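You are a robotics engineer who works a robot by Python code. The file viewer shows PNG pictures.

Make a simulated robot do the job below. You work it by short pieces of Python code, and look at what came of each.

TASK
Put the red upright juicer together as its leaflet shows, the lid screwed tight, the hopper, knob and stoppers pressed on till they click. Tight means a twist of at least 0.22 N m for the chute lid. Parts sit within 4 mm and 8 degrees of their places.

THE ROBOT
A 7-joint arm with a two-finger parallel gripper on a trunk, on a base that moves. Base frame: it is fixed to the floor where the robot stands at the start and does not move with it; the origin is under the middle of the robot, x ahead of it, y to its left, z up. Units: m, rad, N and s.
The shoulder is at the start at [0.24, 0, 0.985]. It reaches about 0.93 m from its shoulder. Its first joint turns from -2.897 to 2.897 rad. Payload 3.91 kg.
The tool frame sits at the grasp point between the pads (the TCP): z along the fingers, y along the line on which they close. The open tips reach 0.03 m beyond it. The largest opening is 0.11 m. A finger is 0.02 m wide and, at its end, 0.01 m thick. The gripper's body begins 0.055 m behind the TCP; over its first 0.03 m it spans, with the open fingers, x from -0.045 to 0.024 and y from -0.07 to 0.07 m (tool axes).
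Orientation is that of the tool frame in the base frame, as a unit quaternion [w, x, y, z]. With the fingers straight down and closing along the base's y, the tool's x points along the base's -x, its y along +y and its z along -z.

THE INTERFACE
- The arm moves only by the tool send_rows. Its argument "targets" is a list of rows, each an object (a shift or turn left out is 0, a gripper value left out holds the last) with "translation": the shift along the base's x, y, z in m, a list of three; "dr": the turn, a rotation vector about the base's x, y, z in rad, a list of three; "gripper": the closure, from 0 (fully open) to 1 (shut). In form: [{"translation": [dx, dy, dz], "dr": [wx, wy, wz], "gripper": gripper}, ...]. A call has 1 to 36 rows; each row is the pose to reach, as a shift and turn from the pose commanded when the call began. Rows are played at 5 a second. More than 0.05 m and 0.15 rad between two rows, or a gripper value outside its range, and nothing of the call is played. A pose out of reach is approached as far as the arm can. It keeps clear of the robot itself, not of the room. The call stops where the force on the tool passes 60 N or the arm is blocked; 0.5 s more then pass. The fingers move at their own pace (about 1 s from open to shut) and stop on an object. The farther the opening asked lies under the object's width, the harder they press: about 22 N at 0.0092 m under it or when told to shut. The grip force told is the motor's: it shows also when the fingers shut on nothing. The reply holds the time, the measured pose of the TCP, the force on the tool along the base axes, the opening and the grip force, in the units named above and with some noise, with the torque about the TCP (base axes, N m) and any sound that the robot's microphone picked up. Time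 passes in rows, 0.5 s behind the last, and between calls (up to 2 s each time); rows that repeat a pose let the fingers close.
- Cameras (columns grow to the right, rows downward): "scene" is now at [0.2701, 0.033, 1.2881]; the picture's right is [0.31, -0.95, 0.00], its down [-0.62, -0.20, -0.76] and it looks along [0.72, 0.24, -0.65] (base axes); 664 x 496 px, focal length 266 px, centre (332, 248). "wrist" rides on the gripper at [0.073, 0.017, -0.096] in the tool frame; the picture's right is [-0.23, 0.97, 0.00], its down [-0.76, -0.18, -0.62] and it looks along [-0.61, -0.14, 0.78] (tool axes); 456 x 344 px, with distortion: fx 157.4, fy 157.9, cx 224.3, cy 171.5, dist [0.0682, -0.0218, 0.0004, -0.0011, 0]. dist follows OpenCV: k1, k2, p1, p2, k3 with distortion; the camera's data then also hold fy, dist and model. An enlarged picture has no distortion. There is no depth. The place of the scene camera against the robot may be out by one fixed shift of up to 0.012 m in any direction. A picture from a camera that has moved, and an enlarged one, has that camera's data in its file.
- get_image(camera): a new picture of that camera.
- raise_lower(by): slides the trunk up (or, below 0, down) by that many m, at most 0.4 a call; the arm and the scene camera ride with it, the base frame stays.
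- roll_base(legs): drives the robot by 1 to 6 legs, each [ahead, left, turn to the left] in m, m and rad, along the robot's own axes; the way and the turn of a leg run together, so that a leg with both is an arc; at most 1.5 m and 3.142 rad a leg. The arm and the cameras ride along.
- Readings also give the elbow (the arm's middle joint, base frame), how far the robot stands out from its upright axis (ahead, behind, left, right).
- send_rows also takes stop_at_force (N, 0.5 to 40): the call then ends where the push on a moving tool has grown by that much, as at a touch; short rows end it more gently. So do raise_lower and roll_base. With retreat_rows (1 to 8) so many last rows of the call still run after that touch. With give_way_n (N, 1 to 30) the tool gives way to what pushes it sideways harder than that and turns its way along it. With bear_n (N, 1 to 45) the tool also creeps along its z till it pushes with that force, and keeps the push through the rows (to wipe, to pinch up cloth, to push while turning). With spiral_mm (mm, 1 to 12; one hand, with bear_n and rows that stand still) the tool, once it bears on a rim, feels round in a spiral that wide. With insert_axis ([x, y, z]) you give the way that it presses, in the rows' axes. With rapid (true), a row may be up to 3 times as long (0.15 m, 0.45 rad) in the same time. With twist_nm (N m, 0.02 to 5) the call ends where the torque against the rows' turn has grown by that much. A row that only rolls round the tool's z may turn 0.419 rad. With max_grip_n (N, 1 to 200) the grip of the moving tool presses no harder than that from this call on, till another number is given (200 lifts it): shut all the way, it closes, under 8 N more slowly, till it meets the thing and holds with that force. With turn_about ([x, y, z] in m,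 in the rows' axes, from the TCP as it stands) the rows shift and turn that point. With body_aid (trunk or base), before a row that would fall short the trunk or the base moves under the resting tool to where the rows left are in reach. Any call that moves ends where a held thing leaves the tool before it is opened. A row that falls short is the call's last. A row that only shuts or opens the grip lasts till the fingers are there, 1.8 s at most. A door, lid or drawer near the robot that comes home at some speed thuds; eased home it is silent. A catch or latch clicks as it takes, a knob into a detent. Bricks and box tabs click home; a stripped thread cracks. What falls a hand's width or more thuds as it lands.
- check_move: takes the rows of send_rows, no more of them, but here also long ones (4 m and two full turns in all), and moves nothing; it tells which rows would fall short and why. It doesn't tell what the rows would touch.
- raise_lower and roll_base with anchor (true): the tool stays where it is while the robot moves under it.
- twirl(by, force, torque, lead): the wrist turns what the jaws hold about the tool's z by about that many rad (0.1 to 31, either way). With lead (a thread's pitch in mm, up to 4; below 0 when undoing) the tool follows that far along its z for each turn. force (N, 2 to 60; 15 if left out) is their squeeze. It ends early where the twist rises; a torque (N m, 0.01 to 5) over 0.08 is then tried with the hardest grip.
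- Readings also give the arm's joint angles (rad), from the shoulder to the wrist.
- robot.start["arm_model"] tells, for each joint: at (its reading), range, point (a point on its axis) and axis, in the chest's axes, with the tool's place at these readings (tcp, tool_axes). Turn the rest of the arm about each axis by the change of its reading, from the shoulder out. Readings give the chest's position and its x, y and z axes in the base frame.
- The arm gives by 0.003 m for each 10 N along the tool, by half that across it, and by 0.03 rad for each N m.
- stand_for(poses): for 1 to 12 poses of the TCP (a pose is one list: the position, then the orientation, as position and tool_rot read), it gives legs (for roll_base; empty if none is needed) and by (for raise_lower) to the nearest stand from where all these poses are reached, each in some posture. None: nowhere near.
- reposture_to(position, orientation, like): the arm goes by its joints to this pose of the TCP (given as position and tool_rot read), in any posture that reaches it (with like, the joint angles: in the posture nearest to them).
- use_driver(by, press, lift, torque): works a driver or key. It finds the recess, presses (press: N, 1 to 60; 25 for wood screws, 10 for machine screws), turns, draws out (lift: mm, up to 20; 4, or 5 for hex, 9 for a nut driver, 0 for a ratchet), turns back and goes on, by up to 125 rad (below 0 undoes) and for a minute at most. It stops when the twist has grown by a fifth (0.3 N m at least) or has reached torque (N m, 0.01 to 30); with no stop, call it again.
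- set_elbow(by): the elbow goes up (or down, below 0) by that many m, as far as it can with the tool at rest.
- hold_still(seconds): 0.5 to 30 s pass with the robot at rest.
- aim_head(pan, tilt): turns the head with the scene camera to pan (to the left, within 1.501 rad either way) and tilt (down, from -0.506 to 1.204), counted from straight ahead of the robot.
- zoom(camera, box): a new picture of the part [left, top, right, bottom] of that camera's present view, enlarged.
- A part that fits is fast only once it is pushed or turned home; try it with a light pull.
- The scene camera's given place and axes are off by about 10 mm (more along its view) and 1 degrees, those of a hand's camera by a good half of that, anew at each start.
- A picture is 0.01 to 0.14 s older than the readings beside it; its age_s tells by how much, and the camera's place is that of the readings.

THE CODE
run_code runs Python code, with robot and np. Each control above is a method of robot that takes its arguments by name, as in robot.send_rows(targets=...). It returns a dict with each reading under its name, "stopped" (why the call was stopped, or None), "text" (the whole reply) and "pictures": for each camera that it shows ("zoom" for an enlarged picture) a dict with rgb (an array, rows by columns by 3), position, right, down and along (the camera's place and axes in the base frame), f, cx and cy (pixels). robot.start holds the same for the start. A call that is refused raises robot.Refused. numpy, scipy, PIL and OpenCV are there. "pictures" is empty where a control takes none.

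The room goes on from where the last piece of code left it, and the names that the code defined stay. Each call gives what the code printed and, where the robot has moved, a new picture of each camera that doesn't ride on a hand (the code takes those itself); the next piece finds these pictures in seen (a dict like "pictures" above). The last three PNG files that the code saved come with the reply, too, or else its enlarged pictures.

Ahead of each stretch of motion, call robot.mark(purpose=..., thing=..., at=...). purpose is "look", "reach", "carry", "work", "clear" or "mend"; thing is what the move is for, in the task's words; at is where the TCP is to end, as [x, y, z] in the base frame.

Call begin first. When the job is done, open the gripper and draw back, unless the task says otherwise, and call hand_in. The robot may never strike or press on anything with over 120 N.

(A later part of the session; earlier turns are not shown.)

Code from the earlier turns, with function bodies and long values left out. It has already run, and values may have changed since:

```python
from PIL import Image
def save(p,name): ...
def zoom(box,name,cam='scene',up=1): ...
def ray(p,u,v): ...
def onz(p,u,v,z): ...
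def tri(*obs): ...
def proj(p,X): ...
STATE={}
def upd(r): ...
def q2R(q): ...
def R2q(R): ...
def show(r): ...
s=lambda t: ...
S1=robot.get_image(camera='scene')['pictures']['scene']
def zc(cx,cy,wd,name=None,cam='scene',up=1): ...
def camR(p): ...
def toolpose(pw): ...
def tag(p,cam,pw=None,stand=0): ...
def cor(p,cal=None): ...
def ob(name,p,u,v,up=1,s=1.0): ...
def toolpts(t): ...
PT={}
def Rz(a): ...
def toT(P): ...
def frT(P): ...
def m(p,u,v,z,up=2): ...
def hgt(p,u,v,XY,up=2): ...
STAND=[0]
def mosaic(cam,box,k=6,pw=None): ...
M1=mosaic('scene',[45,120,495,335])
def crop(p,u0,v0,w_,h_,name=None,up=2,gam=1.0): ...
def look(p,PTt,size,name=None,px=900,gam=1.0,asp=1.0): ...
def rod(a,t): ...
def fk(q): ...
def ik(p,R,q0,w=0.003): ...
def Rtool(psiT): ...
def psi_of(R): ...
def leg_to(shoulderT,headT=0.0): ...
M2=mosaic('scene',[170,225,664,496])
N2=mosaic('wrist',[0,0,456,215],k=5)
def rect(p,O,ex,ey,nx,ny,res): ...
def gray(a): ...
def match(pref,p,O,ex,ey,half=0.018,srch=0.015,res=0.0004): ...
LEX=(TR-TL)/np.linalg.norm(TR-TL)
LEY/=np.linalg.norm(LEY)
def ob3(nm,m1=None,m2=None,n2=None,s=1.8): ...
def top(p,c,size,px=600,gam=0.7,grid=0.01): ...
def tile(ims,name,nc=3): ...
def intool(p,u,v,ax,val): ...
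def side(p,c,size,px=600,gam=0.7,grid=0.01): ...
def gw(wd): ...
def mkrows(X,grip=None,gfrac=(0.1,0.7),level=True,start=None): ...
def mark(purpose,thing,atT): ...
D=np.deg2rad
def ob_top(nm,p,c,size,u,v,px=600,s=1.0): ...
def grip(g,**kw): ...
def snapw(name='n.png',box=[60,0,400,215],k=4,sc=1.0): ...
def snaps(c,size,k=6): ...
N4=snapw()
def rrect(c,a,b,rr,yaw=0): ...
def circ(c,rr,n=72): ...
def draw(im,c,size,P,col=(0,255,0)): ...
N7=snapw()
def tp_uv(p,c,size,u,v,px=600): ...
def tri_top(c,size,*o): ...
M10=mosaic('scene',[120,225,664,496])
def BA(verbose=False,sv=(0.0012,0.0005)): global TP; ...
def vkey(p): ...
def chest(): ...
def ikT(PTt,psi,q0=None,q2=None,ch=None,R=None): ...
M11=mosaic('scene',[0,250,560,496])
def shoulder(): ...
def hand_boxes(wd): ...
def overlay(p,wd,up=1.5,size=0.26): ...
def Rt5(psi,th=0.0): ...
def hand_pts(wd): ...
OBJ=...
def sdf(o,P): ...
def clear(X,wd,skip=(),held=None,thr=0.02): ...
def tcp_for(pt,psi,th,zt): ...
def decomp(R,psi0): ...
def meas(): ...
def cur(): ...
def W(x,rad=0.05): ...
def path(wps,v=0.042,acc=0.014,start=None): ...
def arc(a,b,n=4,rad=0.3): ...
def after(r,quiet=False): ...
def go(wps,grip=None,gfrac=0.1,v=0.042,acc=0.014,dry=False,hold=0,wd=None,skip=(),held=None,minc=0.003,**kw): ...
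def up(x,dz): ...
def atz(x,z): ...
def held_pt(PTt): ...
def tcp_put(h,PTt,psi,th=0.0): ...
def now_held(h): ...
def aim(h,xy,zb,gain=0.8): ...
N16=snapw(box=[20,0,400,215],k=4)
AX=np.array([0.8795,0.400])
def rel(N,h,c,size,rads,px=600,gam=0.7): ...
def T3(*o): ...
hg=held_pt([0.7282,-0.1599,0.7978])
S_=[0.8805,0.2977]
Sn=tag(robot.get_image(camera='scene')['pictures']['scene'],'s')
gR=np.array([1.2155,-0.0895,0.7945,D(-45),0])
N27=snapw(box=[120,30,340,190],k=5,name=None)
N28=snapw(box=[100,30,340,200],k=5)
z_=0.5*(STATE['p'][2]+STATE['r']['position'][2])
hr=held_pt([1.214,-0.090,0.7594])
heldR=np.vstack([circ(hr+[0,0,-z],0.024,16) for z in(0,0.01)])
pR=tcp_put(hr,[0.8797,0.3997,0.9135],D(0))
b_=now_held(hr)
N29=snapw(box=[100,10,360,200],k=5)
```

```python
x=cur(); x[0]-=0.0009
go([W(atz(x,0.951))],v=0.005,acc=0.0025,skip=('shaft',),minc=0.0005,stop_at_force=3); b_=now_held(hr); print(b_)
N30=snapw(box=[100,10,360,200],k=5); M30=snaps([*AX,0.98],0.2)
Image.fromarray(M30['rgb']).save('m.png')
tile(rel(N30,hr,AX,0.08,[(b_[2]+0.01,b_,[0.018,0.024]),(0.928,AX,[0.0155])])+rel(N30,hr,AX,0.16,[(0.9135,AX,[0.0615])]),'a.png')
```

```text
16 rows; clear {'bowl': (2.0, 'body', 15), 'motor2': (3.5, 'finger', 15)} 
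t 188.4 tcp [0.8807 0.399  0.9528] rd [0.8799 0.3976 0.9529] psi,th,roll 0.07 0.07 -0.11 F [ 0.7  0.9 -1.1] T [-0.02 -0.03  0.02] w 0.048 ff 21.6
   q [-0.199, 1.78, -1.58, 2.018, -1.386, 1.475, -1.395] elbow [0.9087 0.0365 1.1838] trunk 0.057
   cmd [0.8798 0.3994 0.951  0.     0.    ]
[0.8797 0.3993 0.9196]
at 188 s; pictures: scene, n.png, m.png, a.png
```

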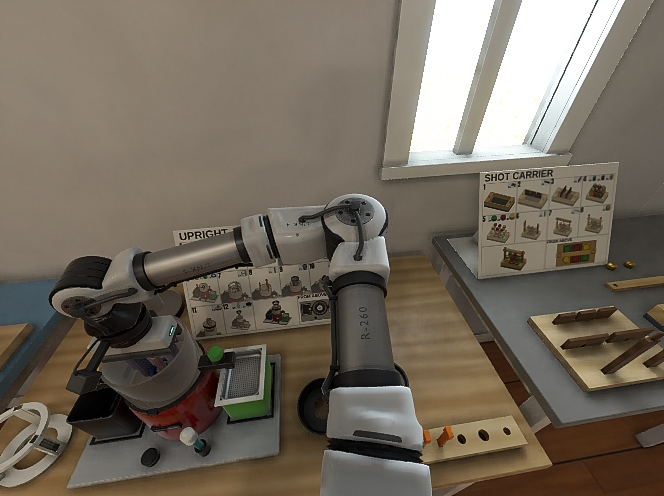

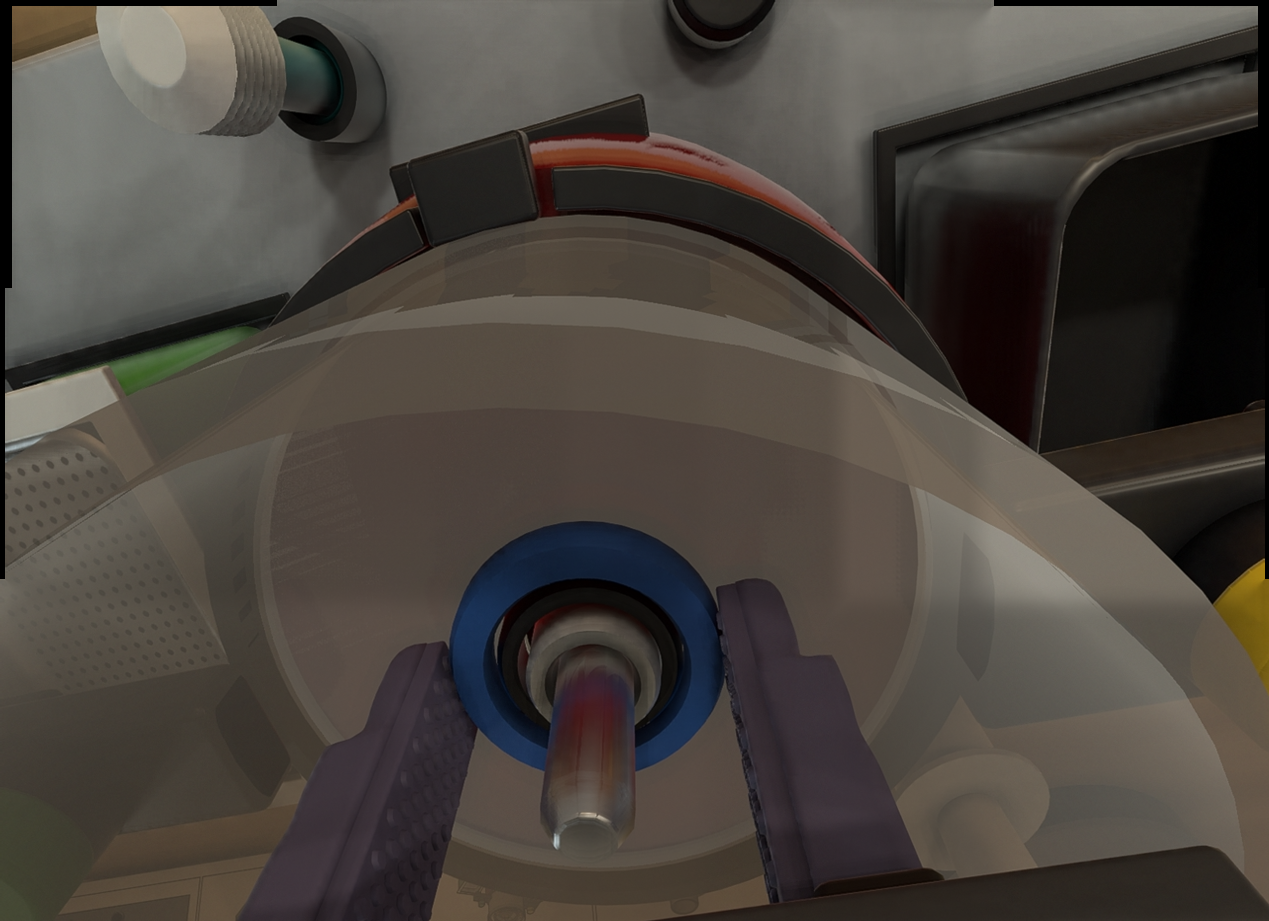

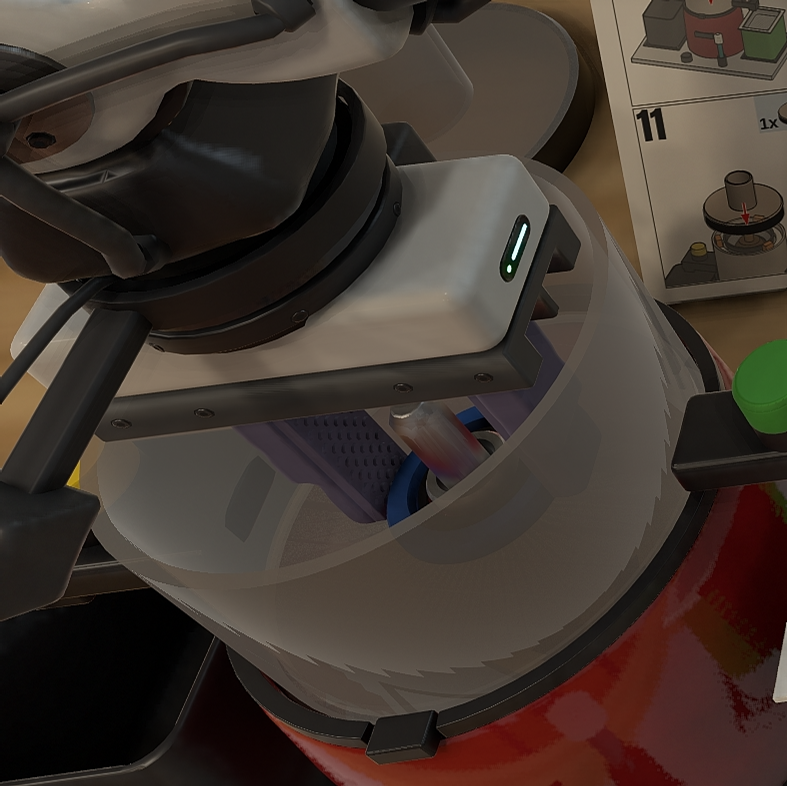

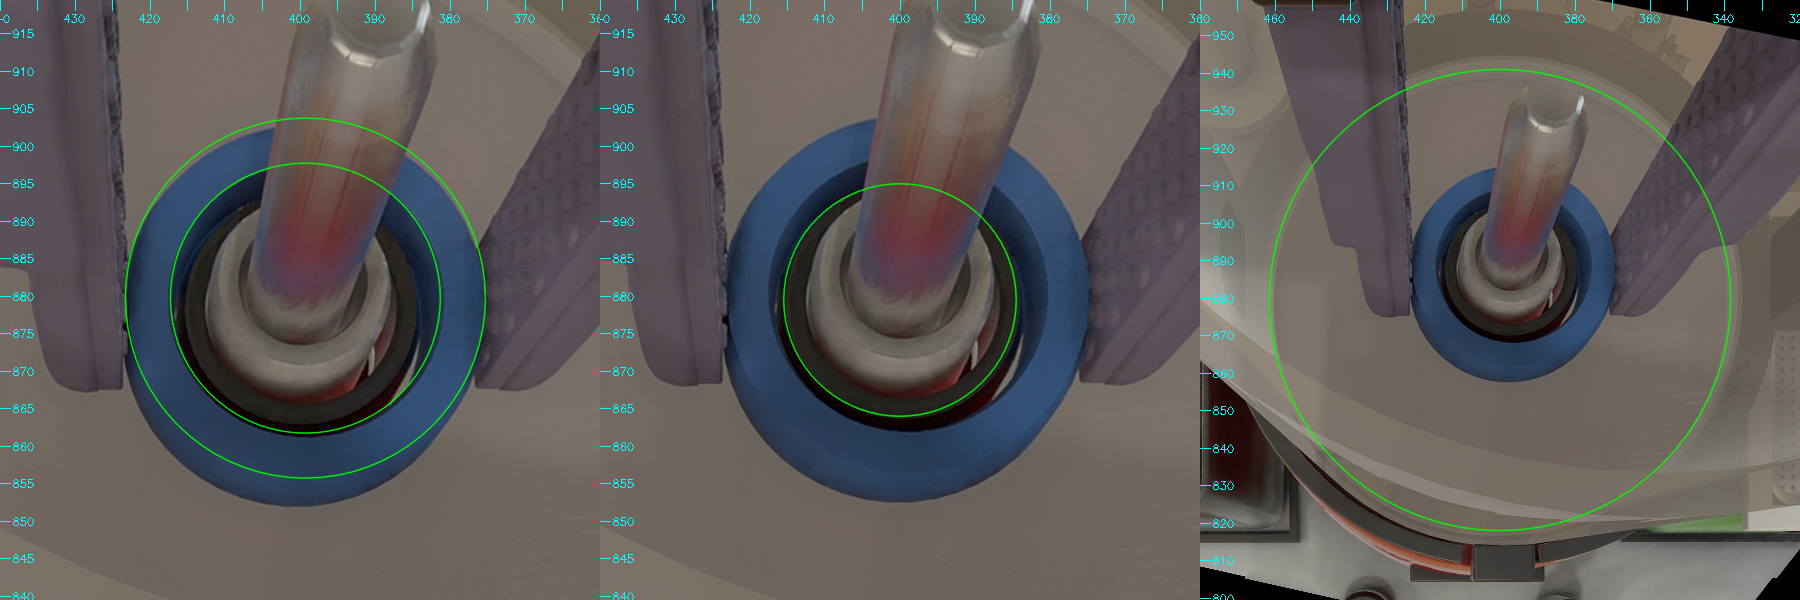

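```python
go([W(up(cur(),-0.003))],v=0.0015,acc=0.0015,skip=('shaft','bowl','motor2'),stop_at_force=3); print(now_held(hr))
mark('clear','blue sealing ring',atz(cur(),1.07))
grip(gw(0.060))
N31=snapw(box=[100,10,360,200],k=5,name=None)
tile(rel(N31,hr,AX,0.08,[(0.9235,AX,[0.018,0.024]),(0.928,AX,[0.0155])]),'a.png')
cC=[0.833,0.6995]
tile([top(p,[*cC,0.8396],0.15) for p in (M2,M10,M11)]+[top(N4,[0.83,0.66,0.8396],0.08,grid=0.005),top(M2,[*cC,0.764],0.15),side(M1,[*cC,0.80],0.15)],'b.png')
```

```text
3 rows; clear {} 
t 189.2 tcp [0.8795 0.3993 0.9499] rd [0.8796 0.3989 0.9501] psi,th,roll 0.13 -0.00 -0.19 F [ 0.8 -0.1  0.2] T [ 0.03  0.   -0.02] w 0.048 ff 21.5
   q [-0.199, 1.778, -1.585, 2.019, -1.389, 1.473, -1.393] elbow [0.9094 0.0394 1.1813] trunk 0.057
   cmd [0.8798 0.3994 0.948  0.     0.    ]
[0.8785 0.3995 0.9167]
t 190.2 tcp [0.8794 0.3991 0.9497] rd [0.8796 0.3987 0.9499] psi,th,roll 0.13 0.01 -0.16 F [-0.2 -0.3  0.3] T [ 0.03 -0.03 -0.03] w 0.0602 ff 0.1
   q [-0.199, 1.777, -1.585, 2.019, -1.391, 1.471, -1.393] elbow [0.9094 0.0394 1.1813] trunk 0.057
   >> mean force: [0.22, 0.03, 0.17]
at 190 s; pictures: scene, a.png, b.png
```

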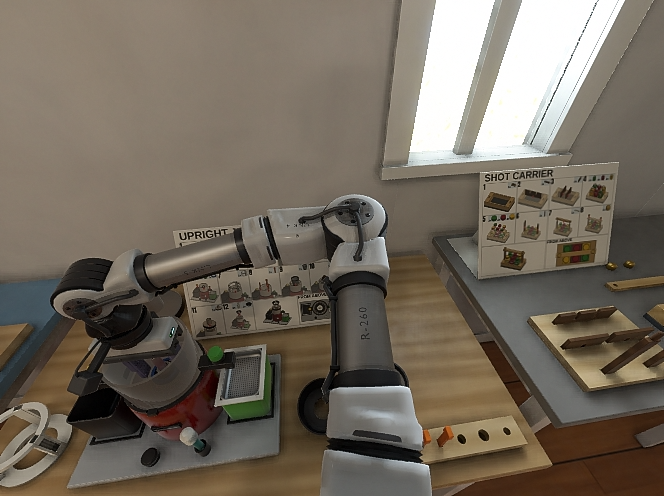

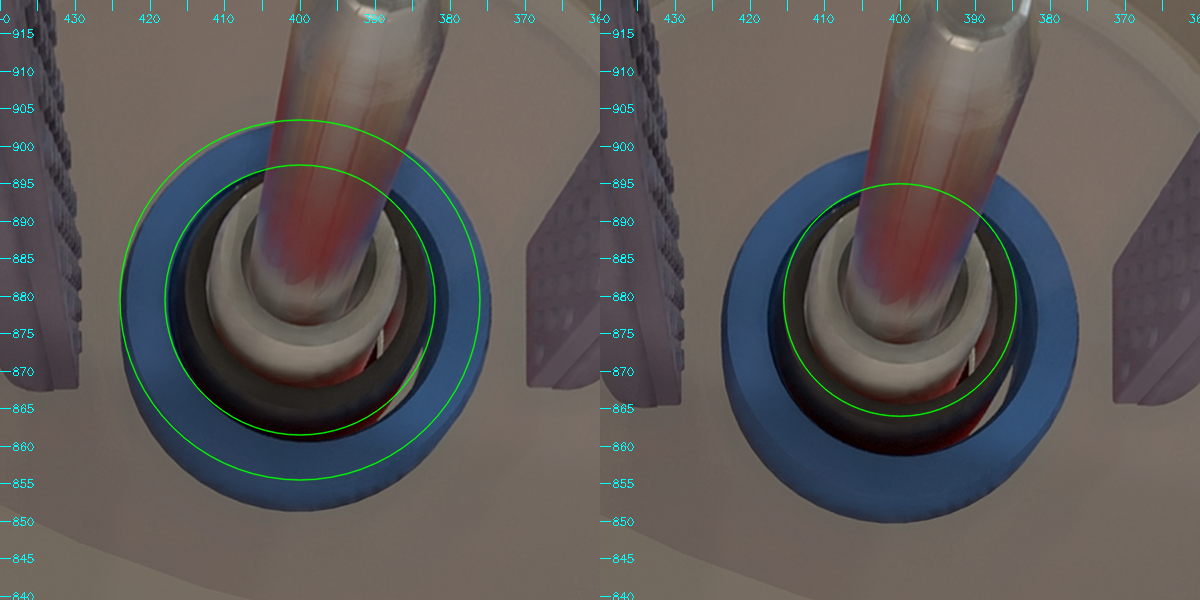

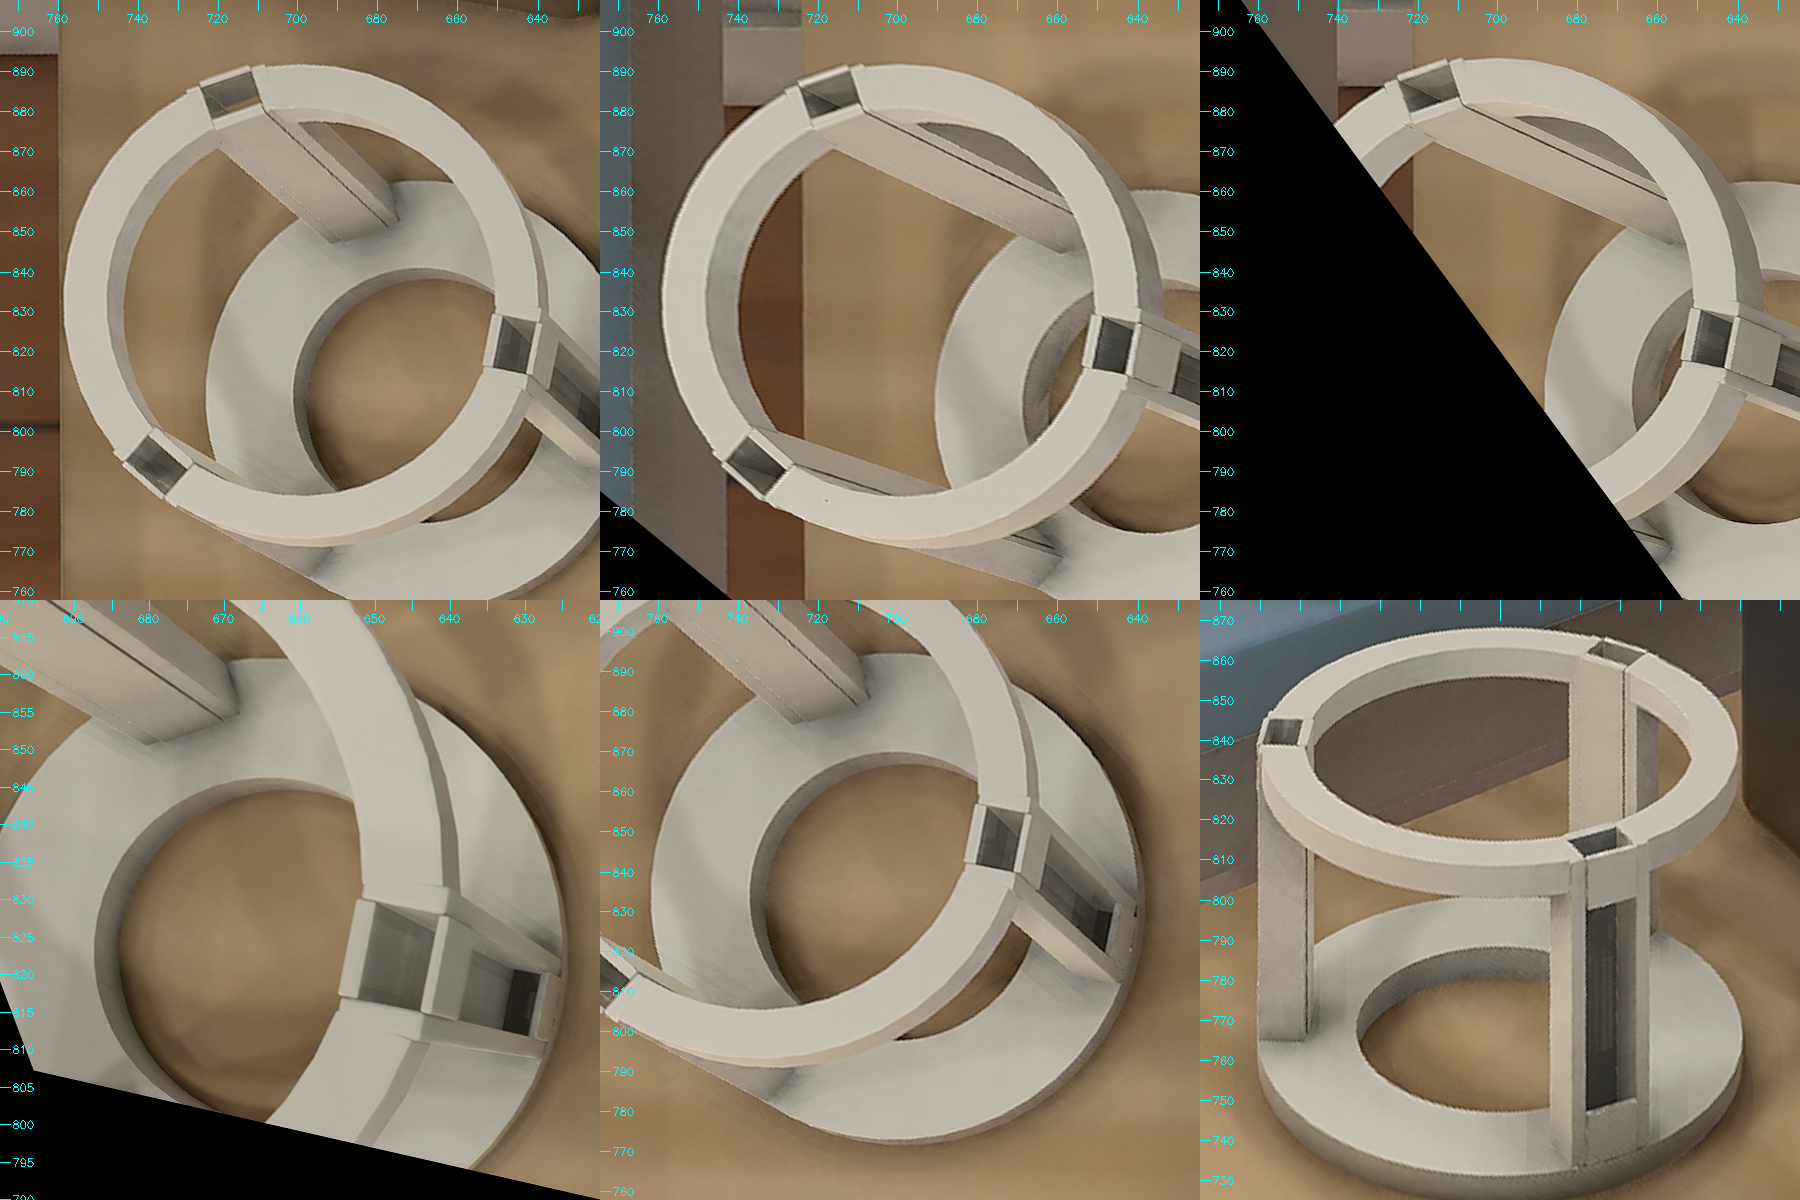

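```python
go([W(atz(cur(),1.025))],v=0.025,acc=0.008,skip=('shaft','bowl','motor2'))
after(robot.raise_lower(by=0.05))
mark('reach','wiper cage',[0.833,0.6995,0.825])
leg=leg_to((0.56,0.24),-0.45); print(leg)
STAND[0]=4
r=after(robot.roll_base(legs=[leg])); STATE['cmd']=None; print('shoulder',shoulder())
gK=np.array([0.833,0.6995,0.8246,D(18.8),0])
go([W(atz(gK,1.04),0.08),W(atz(gK,0.90))],grip=gw(0.05))
N32=snapw(box=[40,0,400,215],k=4); M32=mosaic('scene',[0,260,420,496])
tile(rel(N32,hr,gK,0.15,[(0.8396,gK,[0.0485,0.059])]),'a.png')
# leaflet, view from above
O=PT['L42']; im=rect(M2,O+LEX*(-0.008)+LEY*0.004,LEX,LEY,900,600,0.00015); Image.fromarray(im).save('b.png')
```

```text
7 rows; clear {} 
t 191.8 tcp [0.8827 0.399  1.0285] rd [0.8818 0.3991 1.0265] psi,th,roll 0.08 -0.02 -0.10 F [-0.2  0.   0.2] T [-0.01  0.01 -0.05] w 0.0602 ff 0.1
   q [-0.188, 1.866, -1.442, 1.965, -1.25, 1.574, -1.429] elbow [0.8987 0.0375 1.2198] trunk 0.057
   cmd [0.8798 0.3994 1.025  0.     0.    ]
t 193.0 tcp [0.8812 0.3981 1.0757] rd [0.8822 0.3991 1.076 ] psi,th,roll 0.07 -0.09 -0.11 F [ 1.3 -0.5 -0.5] T [ 0.02  0.05 -0.01] w 0.0602 ff 0.1
   q [-0.187, 1.873, -1.443, 1.965, -1.243, 1.571, -1.431] elbow [0.8984 0.0397 1.2704] trunk 0.007
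[-0.06280317355387383, 0.1262340501280049, 0.007300000000000001]
t 195.0 tcp [0.8806 0.5412 1.0772] rd [0.8797 0.5414 1.0768] psi,th,roll 0.21 -0.08 -0.16 F [ 0.9  1.1 -0.4] T [-0.03  0.01 -0.01] w 0.0602 ff 0.0
   q [-0.187, 1.874, -1.443, 1.965, -1.243, 1.571, -1.431] elbow [0.899  0.181  1.2743] trunk 0.008
shoulder [0.5599 0.2372 1.1589]
11 rows; clear {} 
t 197.5 tcp [0.8329 0.7005 0.901 ] rd [0.8324 0.7016 0.901 ] psi,th,roll 18.64 0.06 0.00 F [-0.6 -0.8 -0.3] T [0.02 0.01 0.02] w 0.05 ff 0.0
   q [-0.681, 1.63, -1.763, 1.653, -1.527, 1.374, -1.6] elbow [0.9039 0.3551 1.1745] trunk 0.008
   cmd [0.833  0.6995 0.9    0.3281 0.    ]
at 198 s; pictures: scene, n.png, a.png, b.png
```

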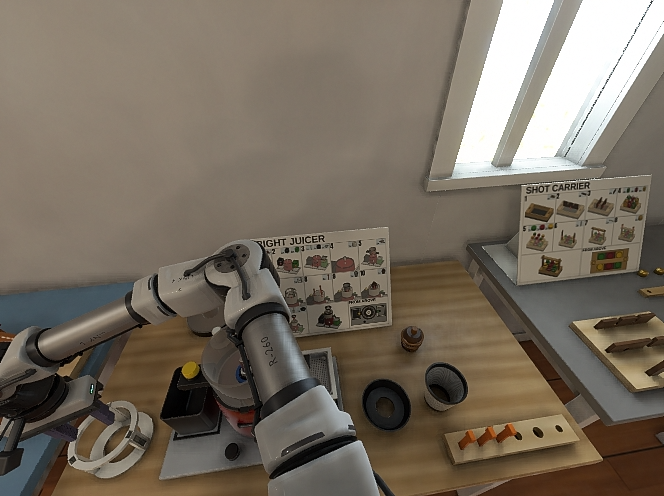

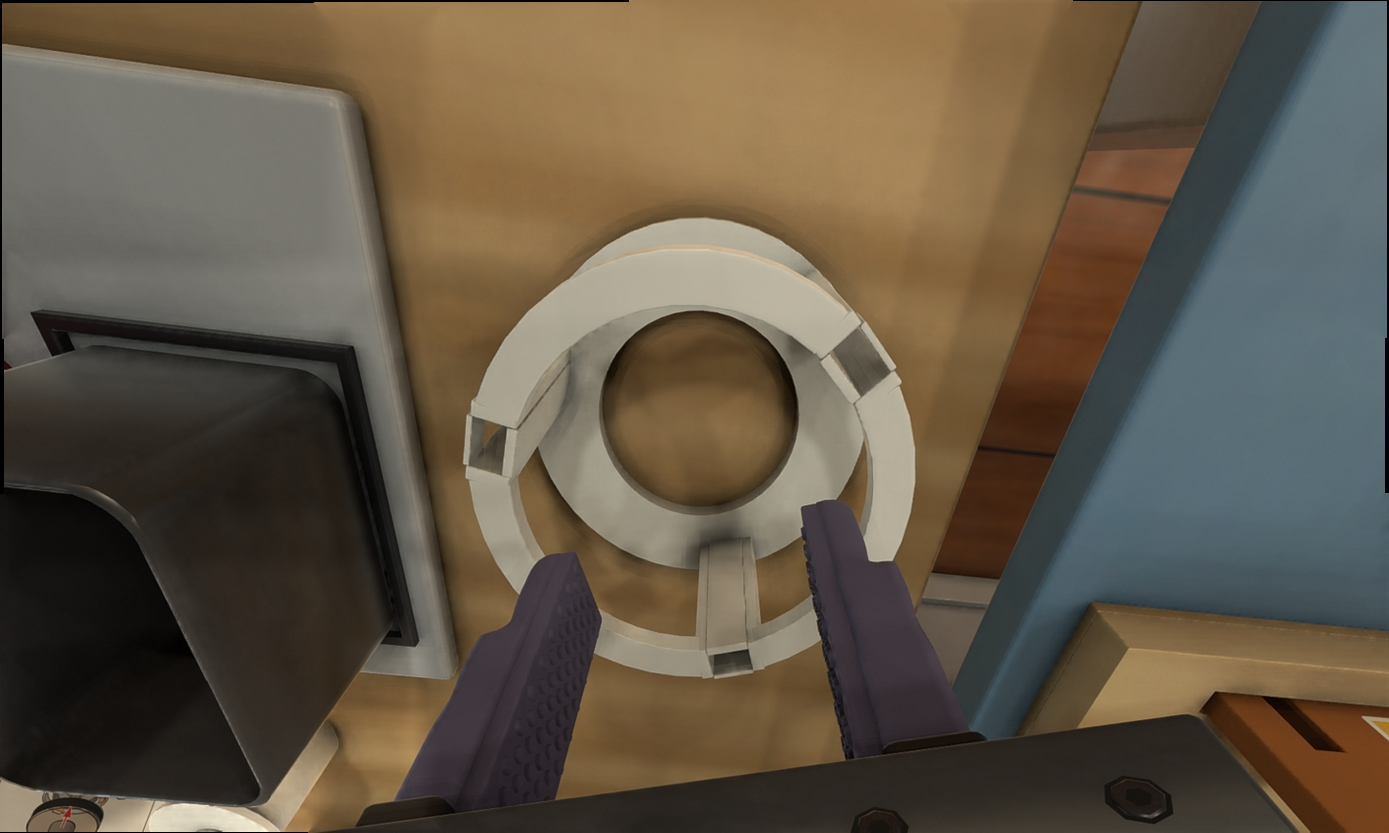

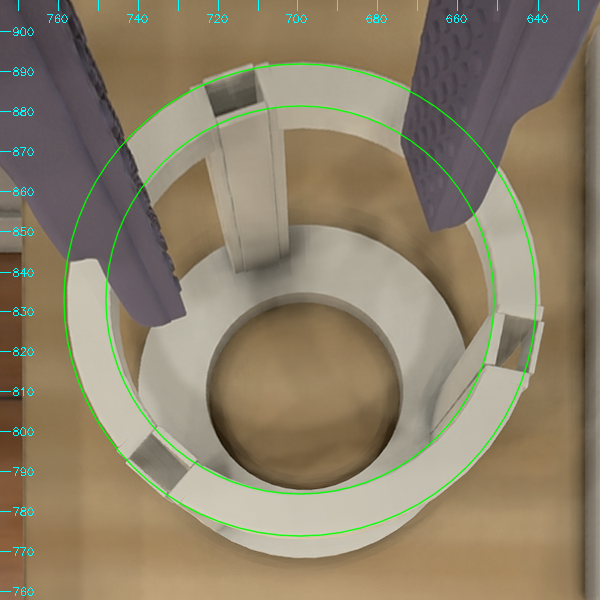

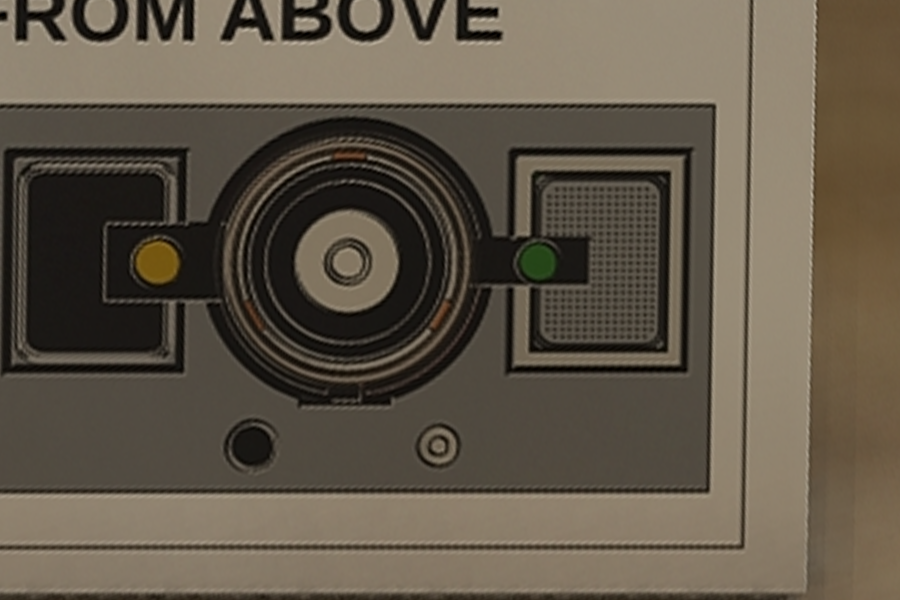

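```python
go([W([0.8332,0.6986,0.826,D(18.7),0])],v=0.016,acc=0.007,skip=('cage',),stop_at_force=5)
grip(gw(0.074))
N33=snapw(box=[40,0,400,215],k=3)
```

```text
8 rows; clear {} 
t 200.9 tcp [0.8341 0.7008 0.8266] rd [0.8333 0.6994 0.825 ] psi,th,roll 18.78 0.01 -0.02 F [-0.4 -0.  -0.2] T [ 0.02  0.02 -0.03] w 0.05 ff 0.1
   q [-0.703, 1.529, -1.861, 1.604, -1.623, 1.281, -1.604] elbow [0.9003 0.3604 1.1361] trunk 0.008
   cmd [0.8332 0.6986 0.826  0.3264 0.    ]
t 206.1 tcp [0.8345 0.7006 0.8266] rd [0.8336 0.6993 0.825 ] psi,th,roll 18.76 0.01 0.02 F [ 0.5  0.6 -0.6] T [ 0.04 -0.03  0.02] w 0.0666 ff 0.0
   q [-0.703, 1.529, -1.861, 1.604, -1.623, 1.281, -1.604] elbow [0.9003 0.3604 1.1361] trunk 0.008
   >> mean force: [0.19, 0.0, -0.22]
at 207 s; pictures: scene, n.png
```

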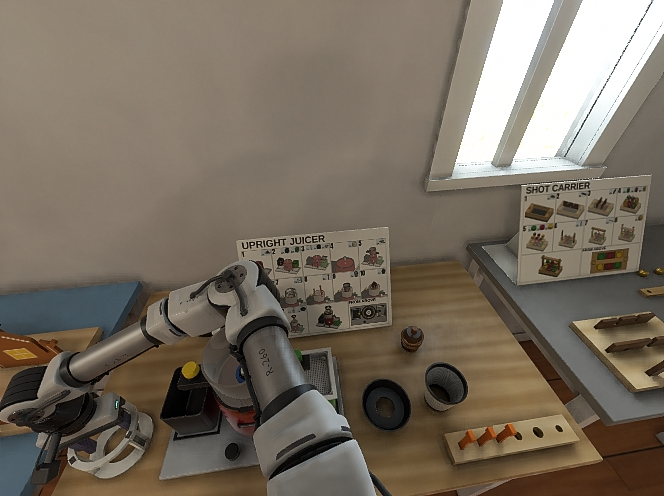

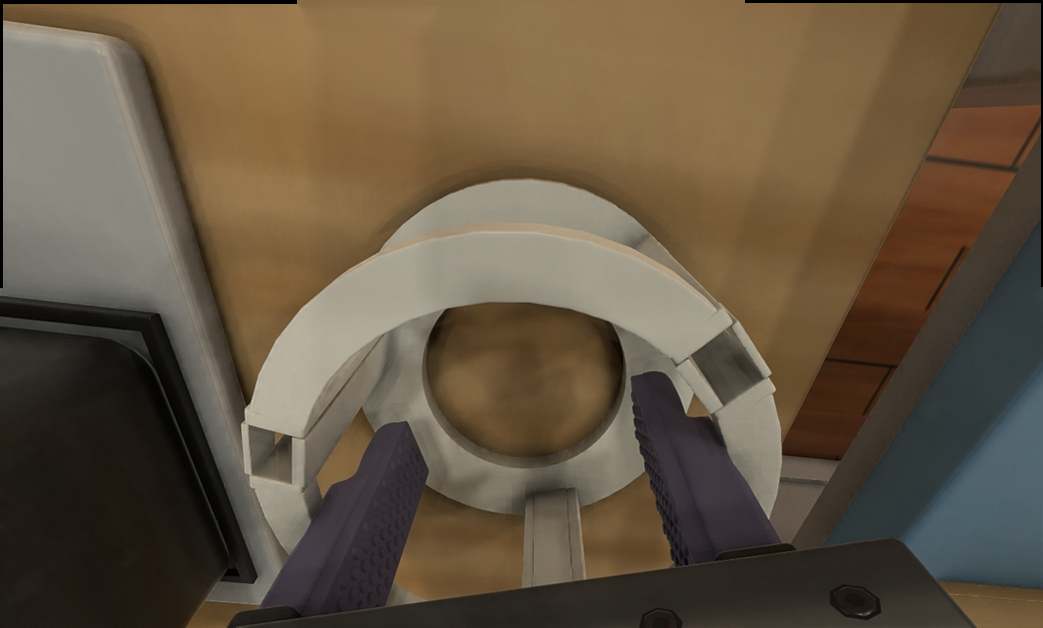

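```python
hc=held_pt([0.834,0.7,0.7594]); hc[:2]=[0,0.0003]; print(hc)
mark('carry','wiper cage',[*AX,0.98])
go([W(up(cur(),0.03))],v=0.012,acc=0.005,skip=('cage',),hold=0)
N34=snapw(box=[40,0,400,215],k=3)
print(np.abs(N34['rgb'][230:300,450:600].astype(float)-N33['rgb'][230:300,450:600]).mean())
```

```text
[0.     0.0003 0.0672]
6 rows; clear {} 
t 209.1 tcp [0.8342 0.6994 0.8554] rd [0.8332 0.7    0.8563] psi,th,roll 18.69 -0.00 0.10 F [ 0.3  0.5 -1. ] T [ 0.04  0.01 -0.02] w 0.0666 ff 0.0
   q [-0.693, 1.573, -1.822, 1.632, -1.585, 1.318, -1.599] elbow [0.902  0.3534 1.1478] trunk 0.008
   cmd [0.8332 0.6986 0.856  0.3264 0.    ]
30.28895238095238
at 210 s; pictures: scene, n.png
```

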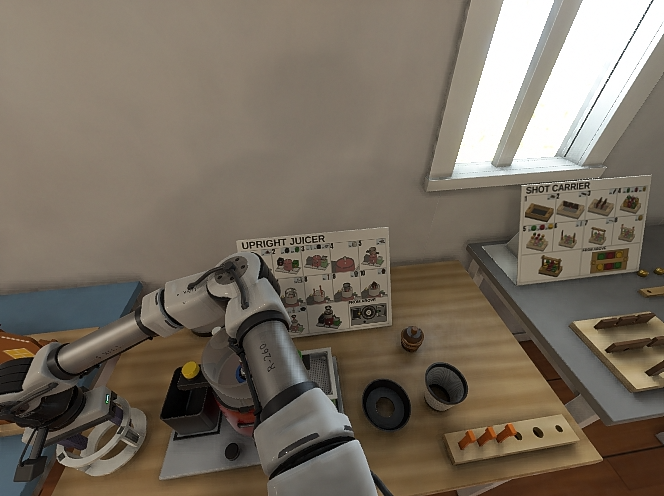

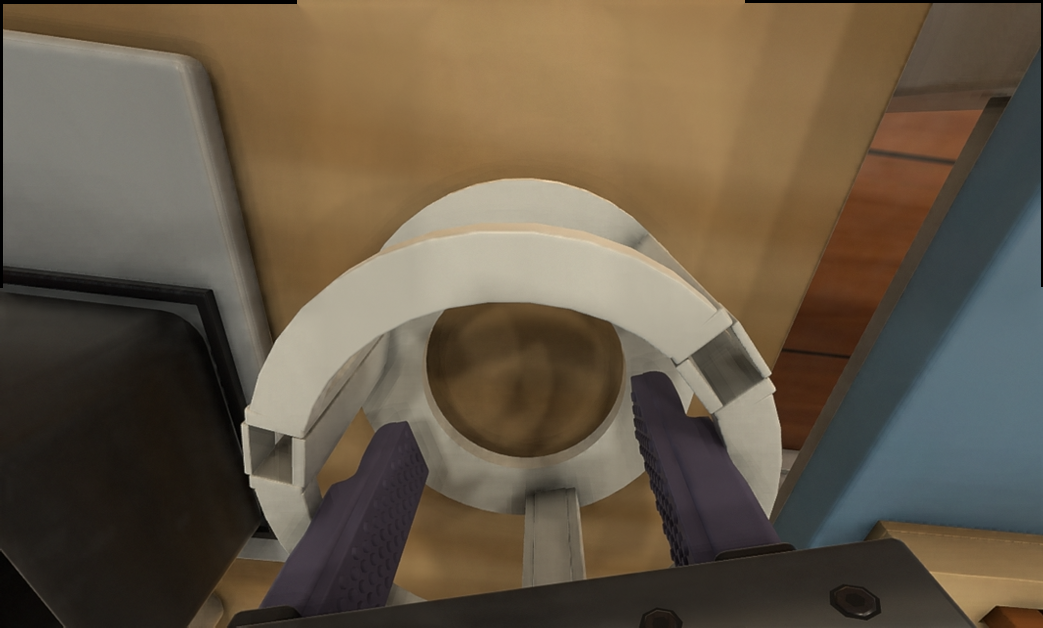

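```python
del OBJ['cage']
heldK=np.vstack([circ(hc+[0,0,-z],0.06,32) for z in(0,0.08)])
pK=tcp_put(hc,[0.8792,0.3993,0.9135],D(0)); print(pK)
go([W(atz(cur(),1.115),0.09),W(atz(pK,1.115),0.025),W(atz(pK,1.08))],v=0.036,acc=0.01,held=heldK,minc=0.005); b_=now_held(hc); print(b_)
N35=snapw(box=[40,0,400,215],k=4); M35=snaps([*AX,1.03],0.2)
Image.fromarray(M35['rgb']).save('m.png')
ims=[]
for p in (N35,M35): ims+=rel(p,hc,AX,0.15,[(b_[2]+0.0802,AX,[0.0485,0.059]),(b_[2]+0.005,AX,[0.0345,0.059]),(1.004,AX,[0.0615,0.0655])])
tile(ims,'a.png')
```

```text
[0.8792 0.399  0.9807 0.     0.    ]
20 rows; clear {'bowl': (8.9, 'held', 19)} 
t 216.6 tcp [0.8784 0.4002 1.0769] rd [0.8785 0.4004 1.0781] psi,th,roll 0.18 0.00 0.08 F [-0.4  0.6 -1.1] T [ 0.01  0.02 -0.01] w 0.0666 ff 0.0
   q [0.237, 1.796, -1.306, 2.238, -1.232, 1.634, -1.56] elbow [0.8525 0.0419 1.2491] trunk 0.008
   cmd [0.8792 0.399  1.08   0.     0.    ]
[0.8784 0.4006 1.0097]
at 221 s; pictures: scene, n.png, m.png, a.png
```

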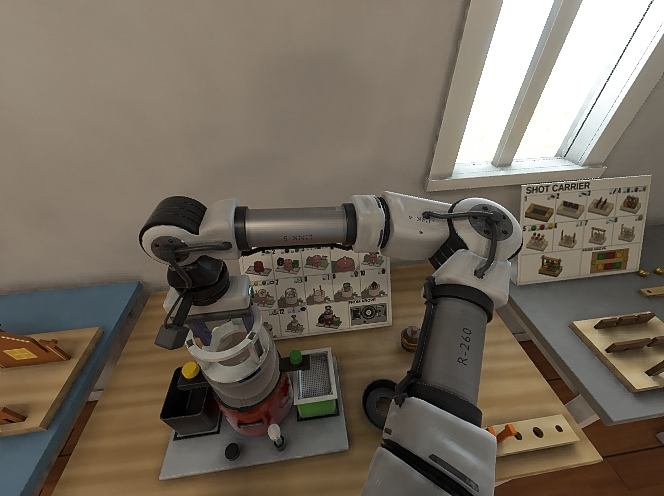

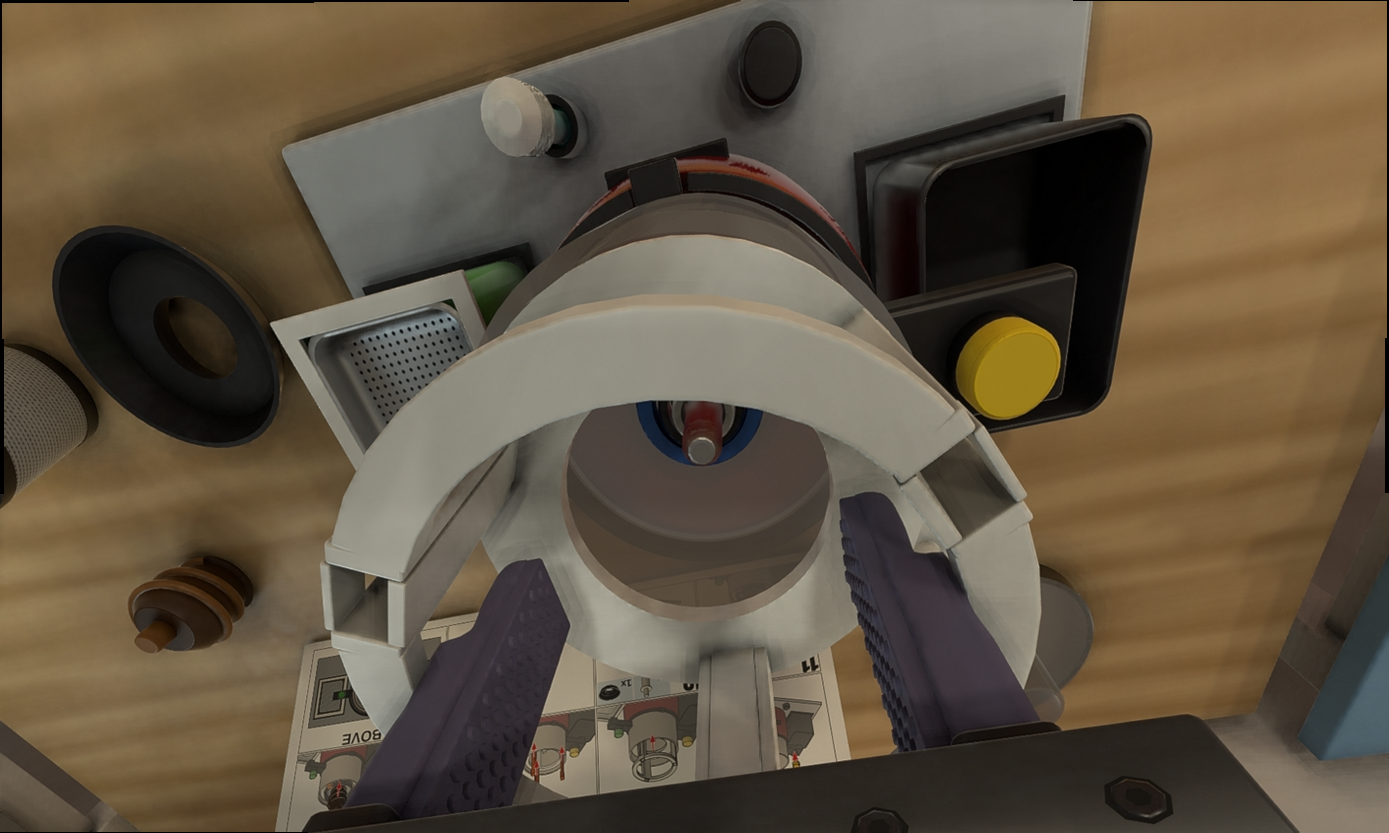

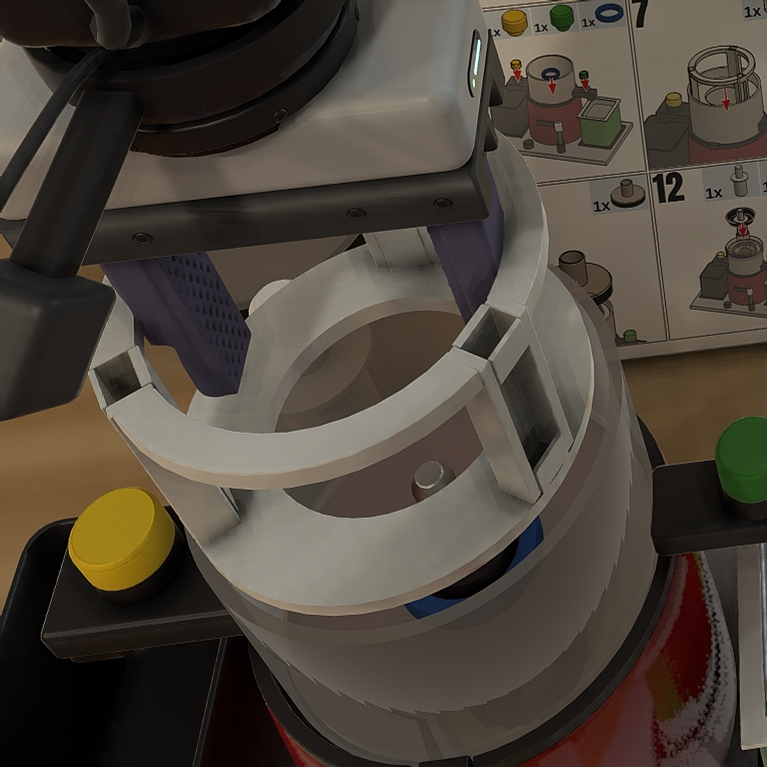

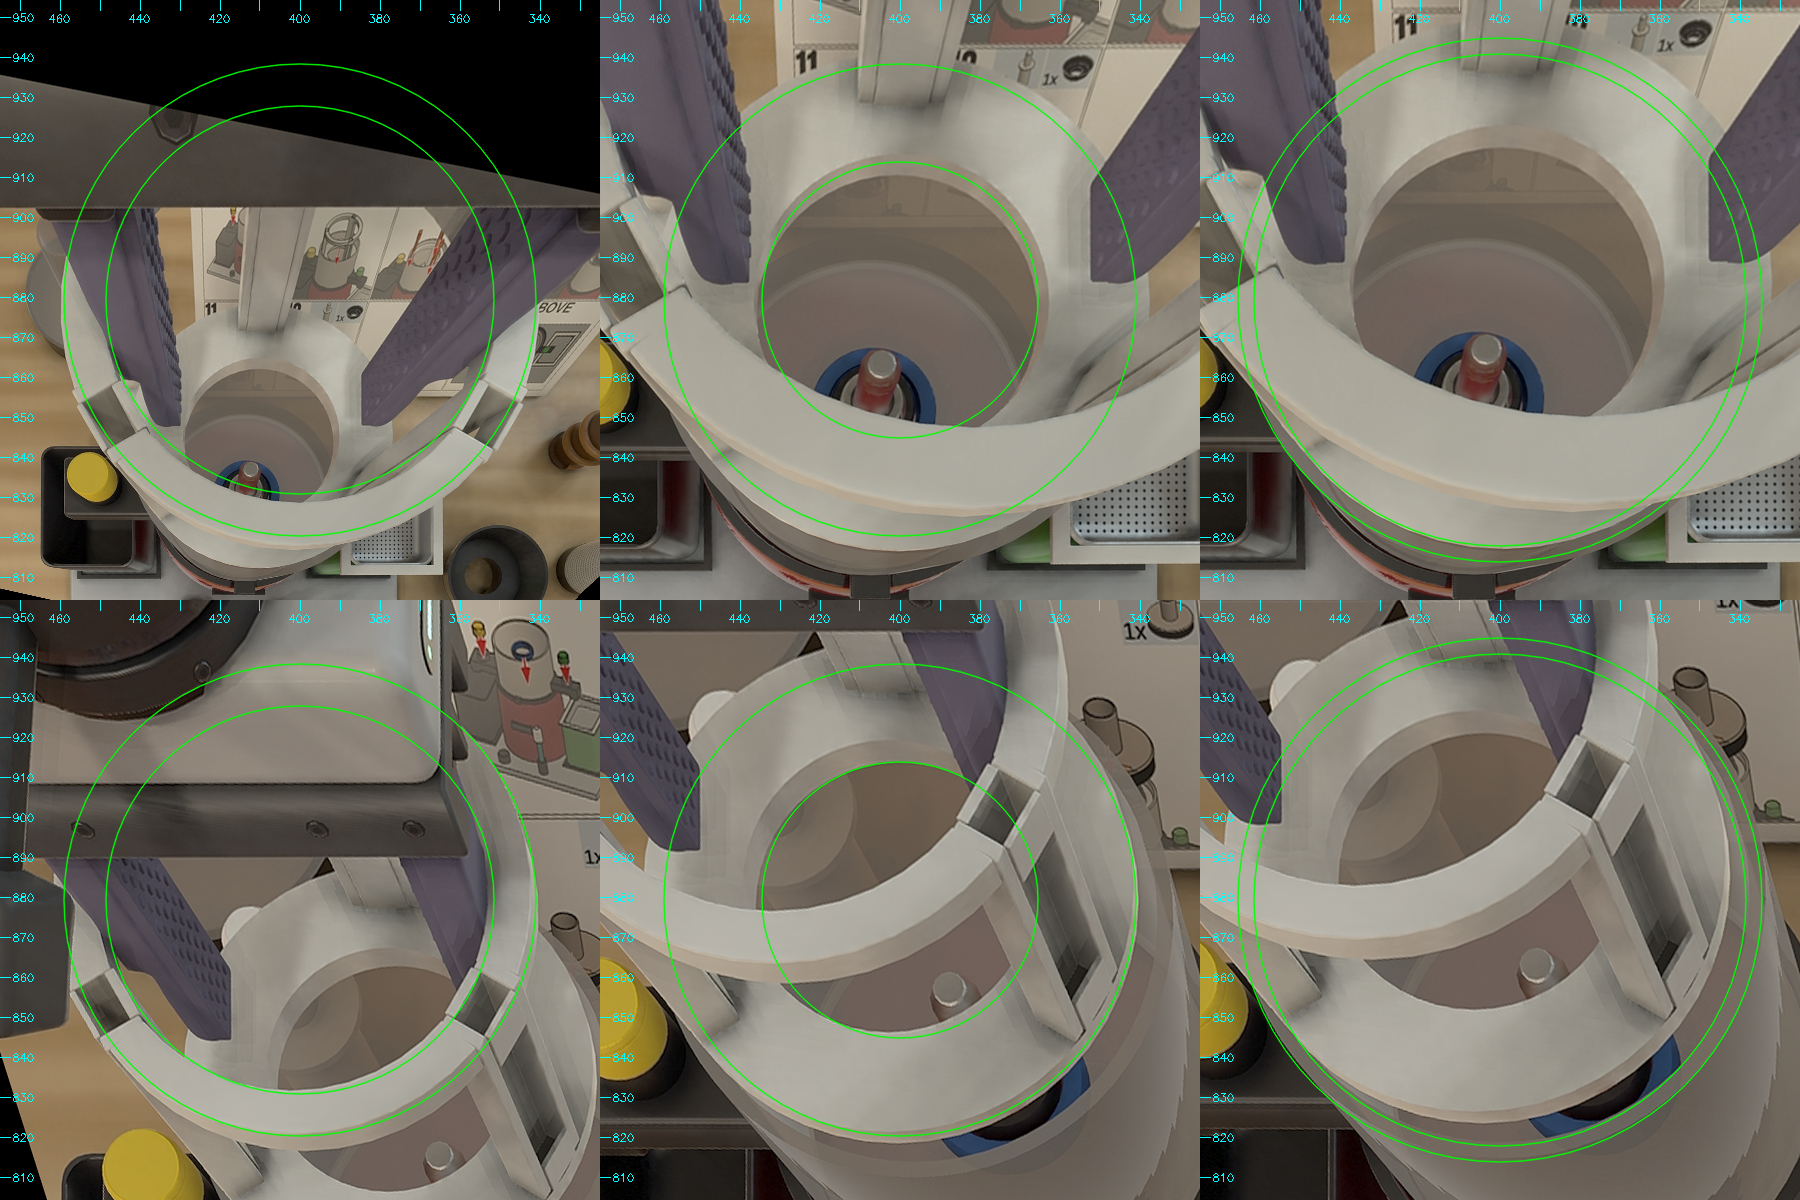

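```python
x=cur(); x[0]+=0.0006
go([W(up(x,-0.003),0.002),W(atz(x,0.973))],v=0.005,acc=0.002,skip=('shaft',),minc=0.001,stop_at_force=4); b_=now_held(hc); print(b_)
```

```text
25 rows; clear {'bowl': (11.4, 'finger', 16)} 
t 228.5 tcp [0.8809 0.3992 0.9803] rd [0.8795 0.3992 0.981 ] psi,th,roll 0.27 0.19 0.13 F [ 0.6  0.2 -0.2] T [0.02 0.03 0.02] w 0.0666 ff 0.1
   q [0.234, 1.689, -1.543, 2.299, -1.468, 1.511, -1.536] elbow [0.8573 0.0397 1.2011] trunk 0.008
   >> stopped in row 23: the force on the tool changed by as much as was asked; the commanded pose now lies on the row's line, as far along as the tool got
   cmd [0.8798 0.399  0.9803 0.     0.    ]
[0.8811 0.3997 0.9131]
at 229 s; pictures: scene
```

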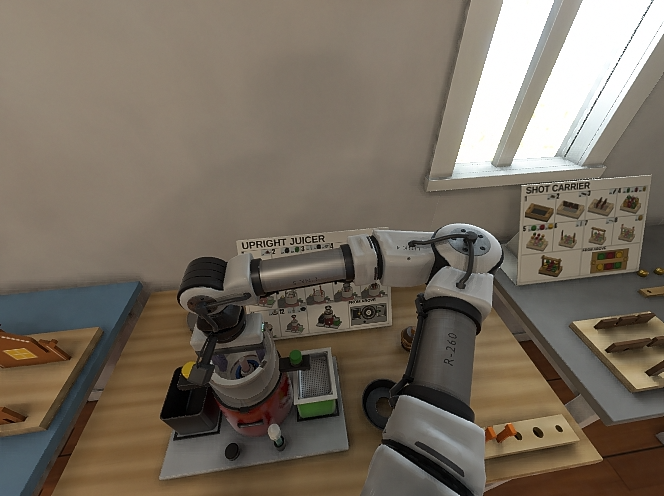

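```python
mark('clear','wiper cage',atz(cur(),1.08))
grip(gw(0.05))
N36=snapw(box=[40,0,400,215],k=4,name=None)
bl=[0.7267,-0.029]
tile([side(M1,[*bl,0.82],0.11,grid=0.005),side(N2,[*bl,0.82],0.11,grid=0.005),side(M32,[*bl,0.82],0.11,grid=0.005) if 0 else side(M11,[*bl,0.82],0.11,grid=0.005),top(M1,[0.7267,-0.071,0.8553],0.11,grid=0.005),top(M11,[0.7267,-0.071,0.8553],0.11,grid=0.005),top(M11,[0.7267,-0.071,0.7828],0.11,grid=0.005)],'a.png')
tile(rel(N36,hc,AX,0.15,[(0.9933,AX,[0.0485,0.059]),(1.004,AX,[0.0615,0.0655])],px=800),'b.png')
```

```text
t 229.8 tcp [0.8811 0.398  0.9796] rd [0.8801 0.3984 0.9807] psi,th,roll 0.19 0.11 0.21 F [0.8 0.7 0. ] T [0.   0.   0.01] w 0.0495 ff 0.0
   q [0.237, 1.689, -1.543, 2.302, -1.468, 1.511, -1.538] elbow [0.8588 0.0395 1.2053] trunk 0.008
   >> mean force: [-0.37, -0.03, 0.03]
at 230 s; pictures: scene, a.png, b.png
```

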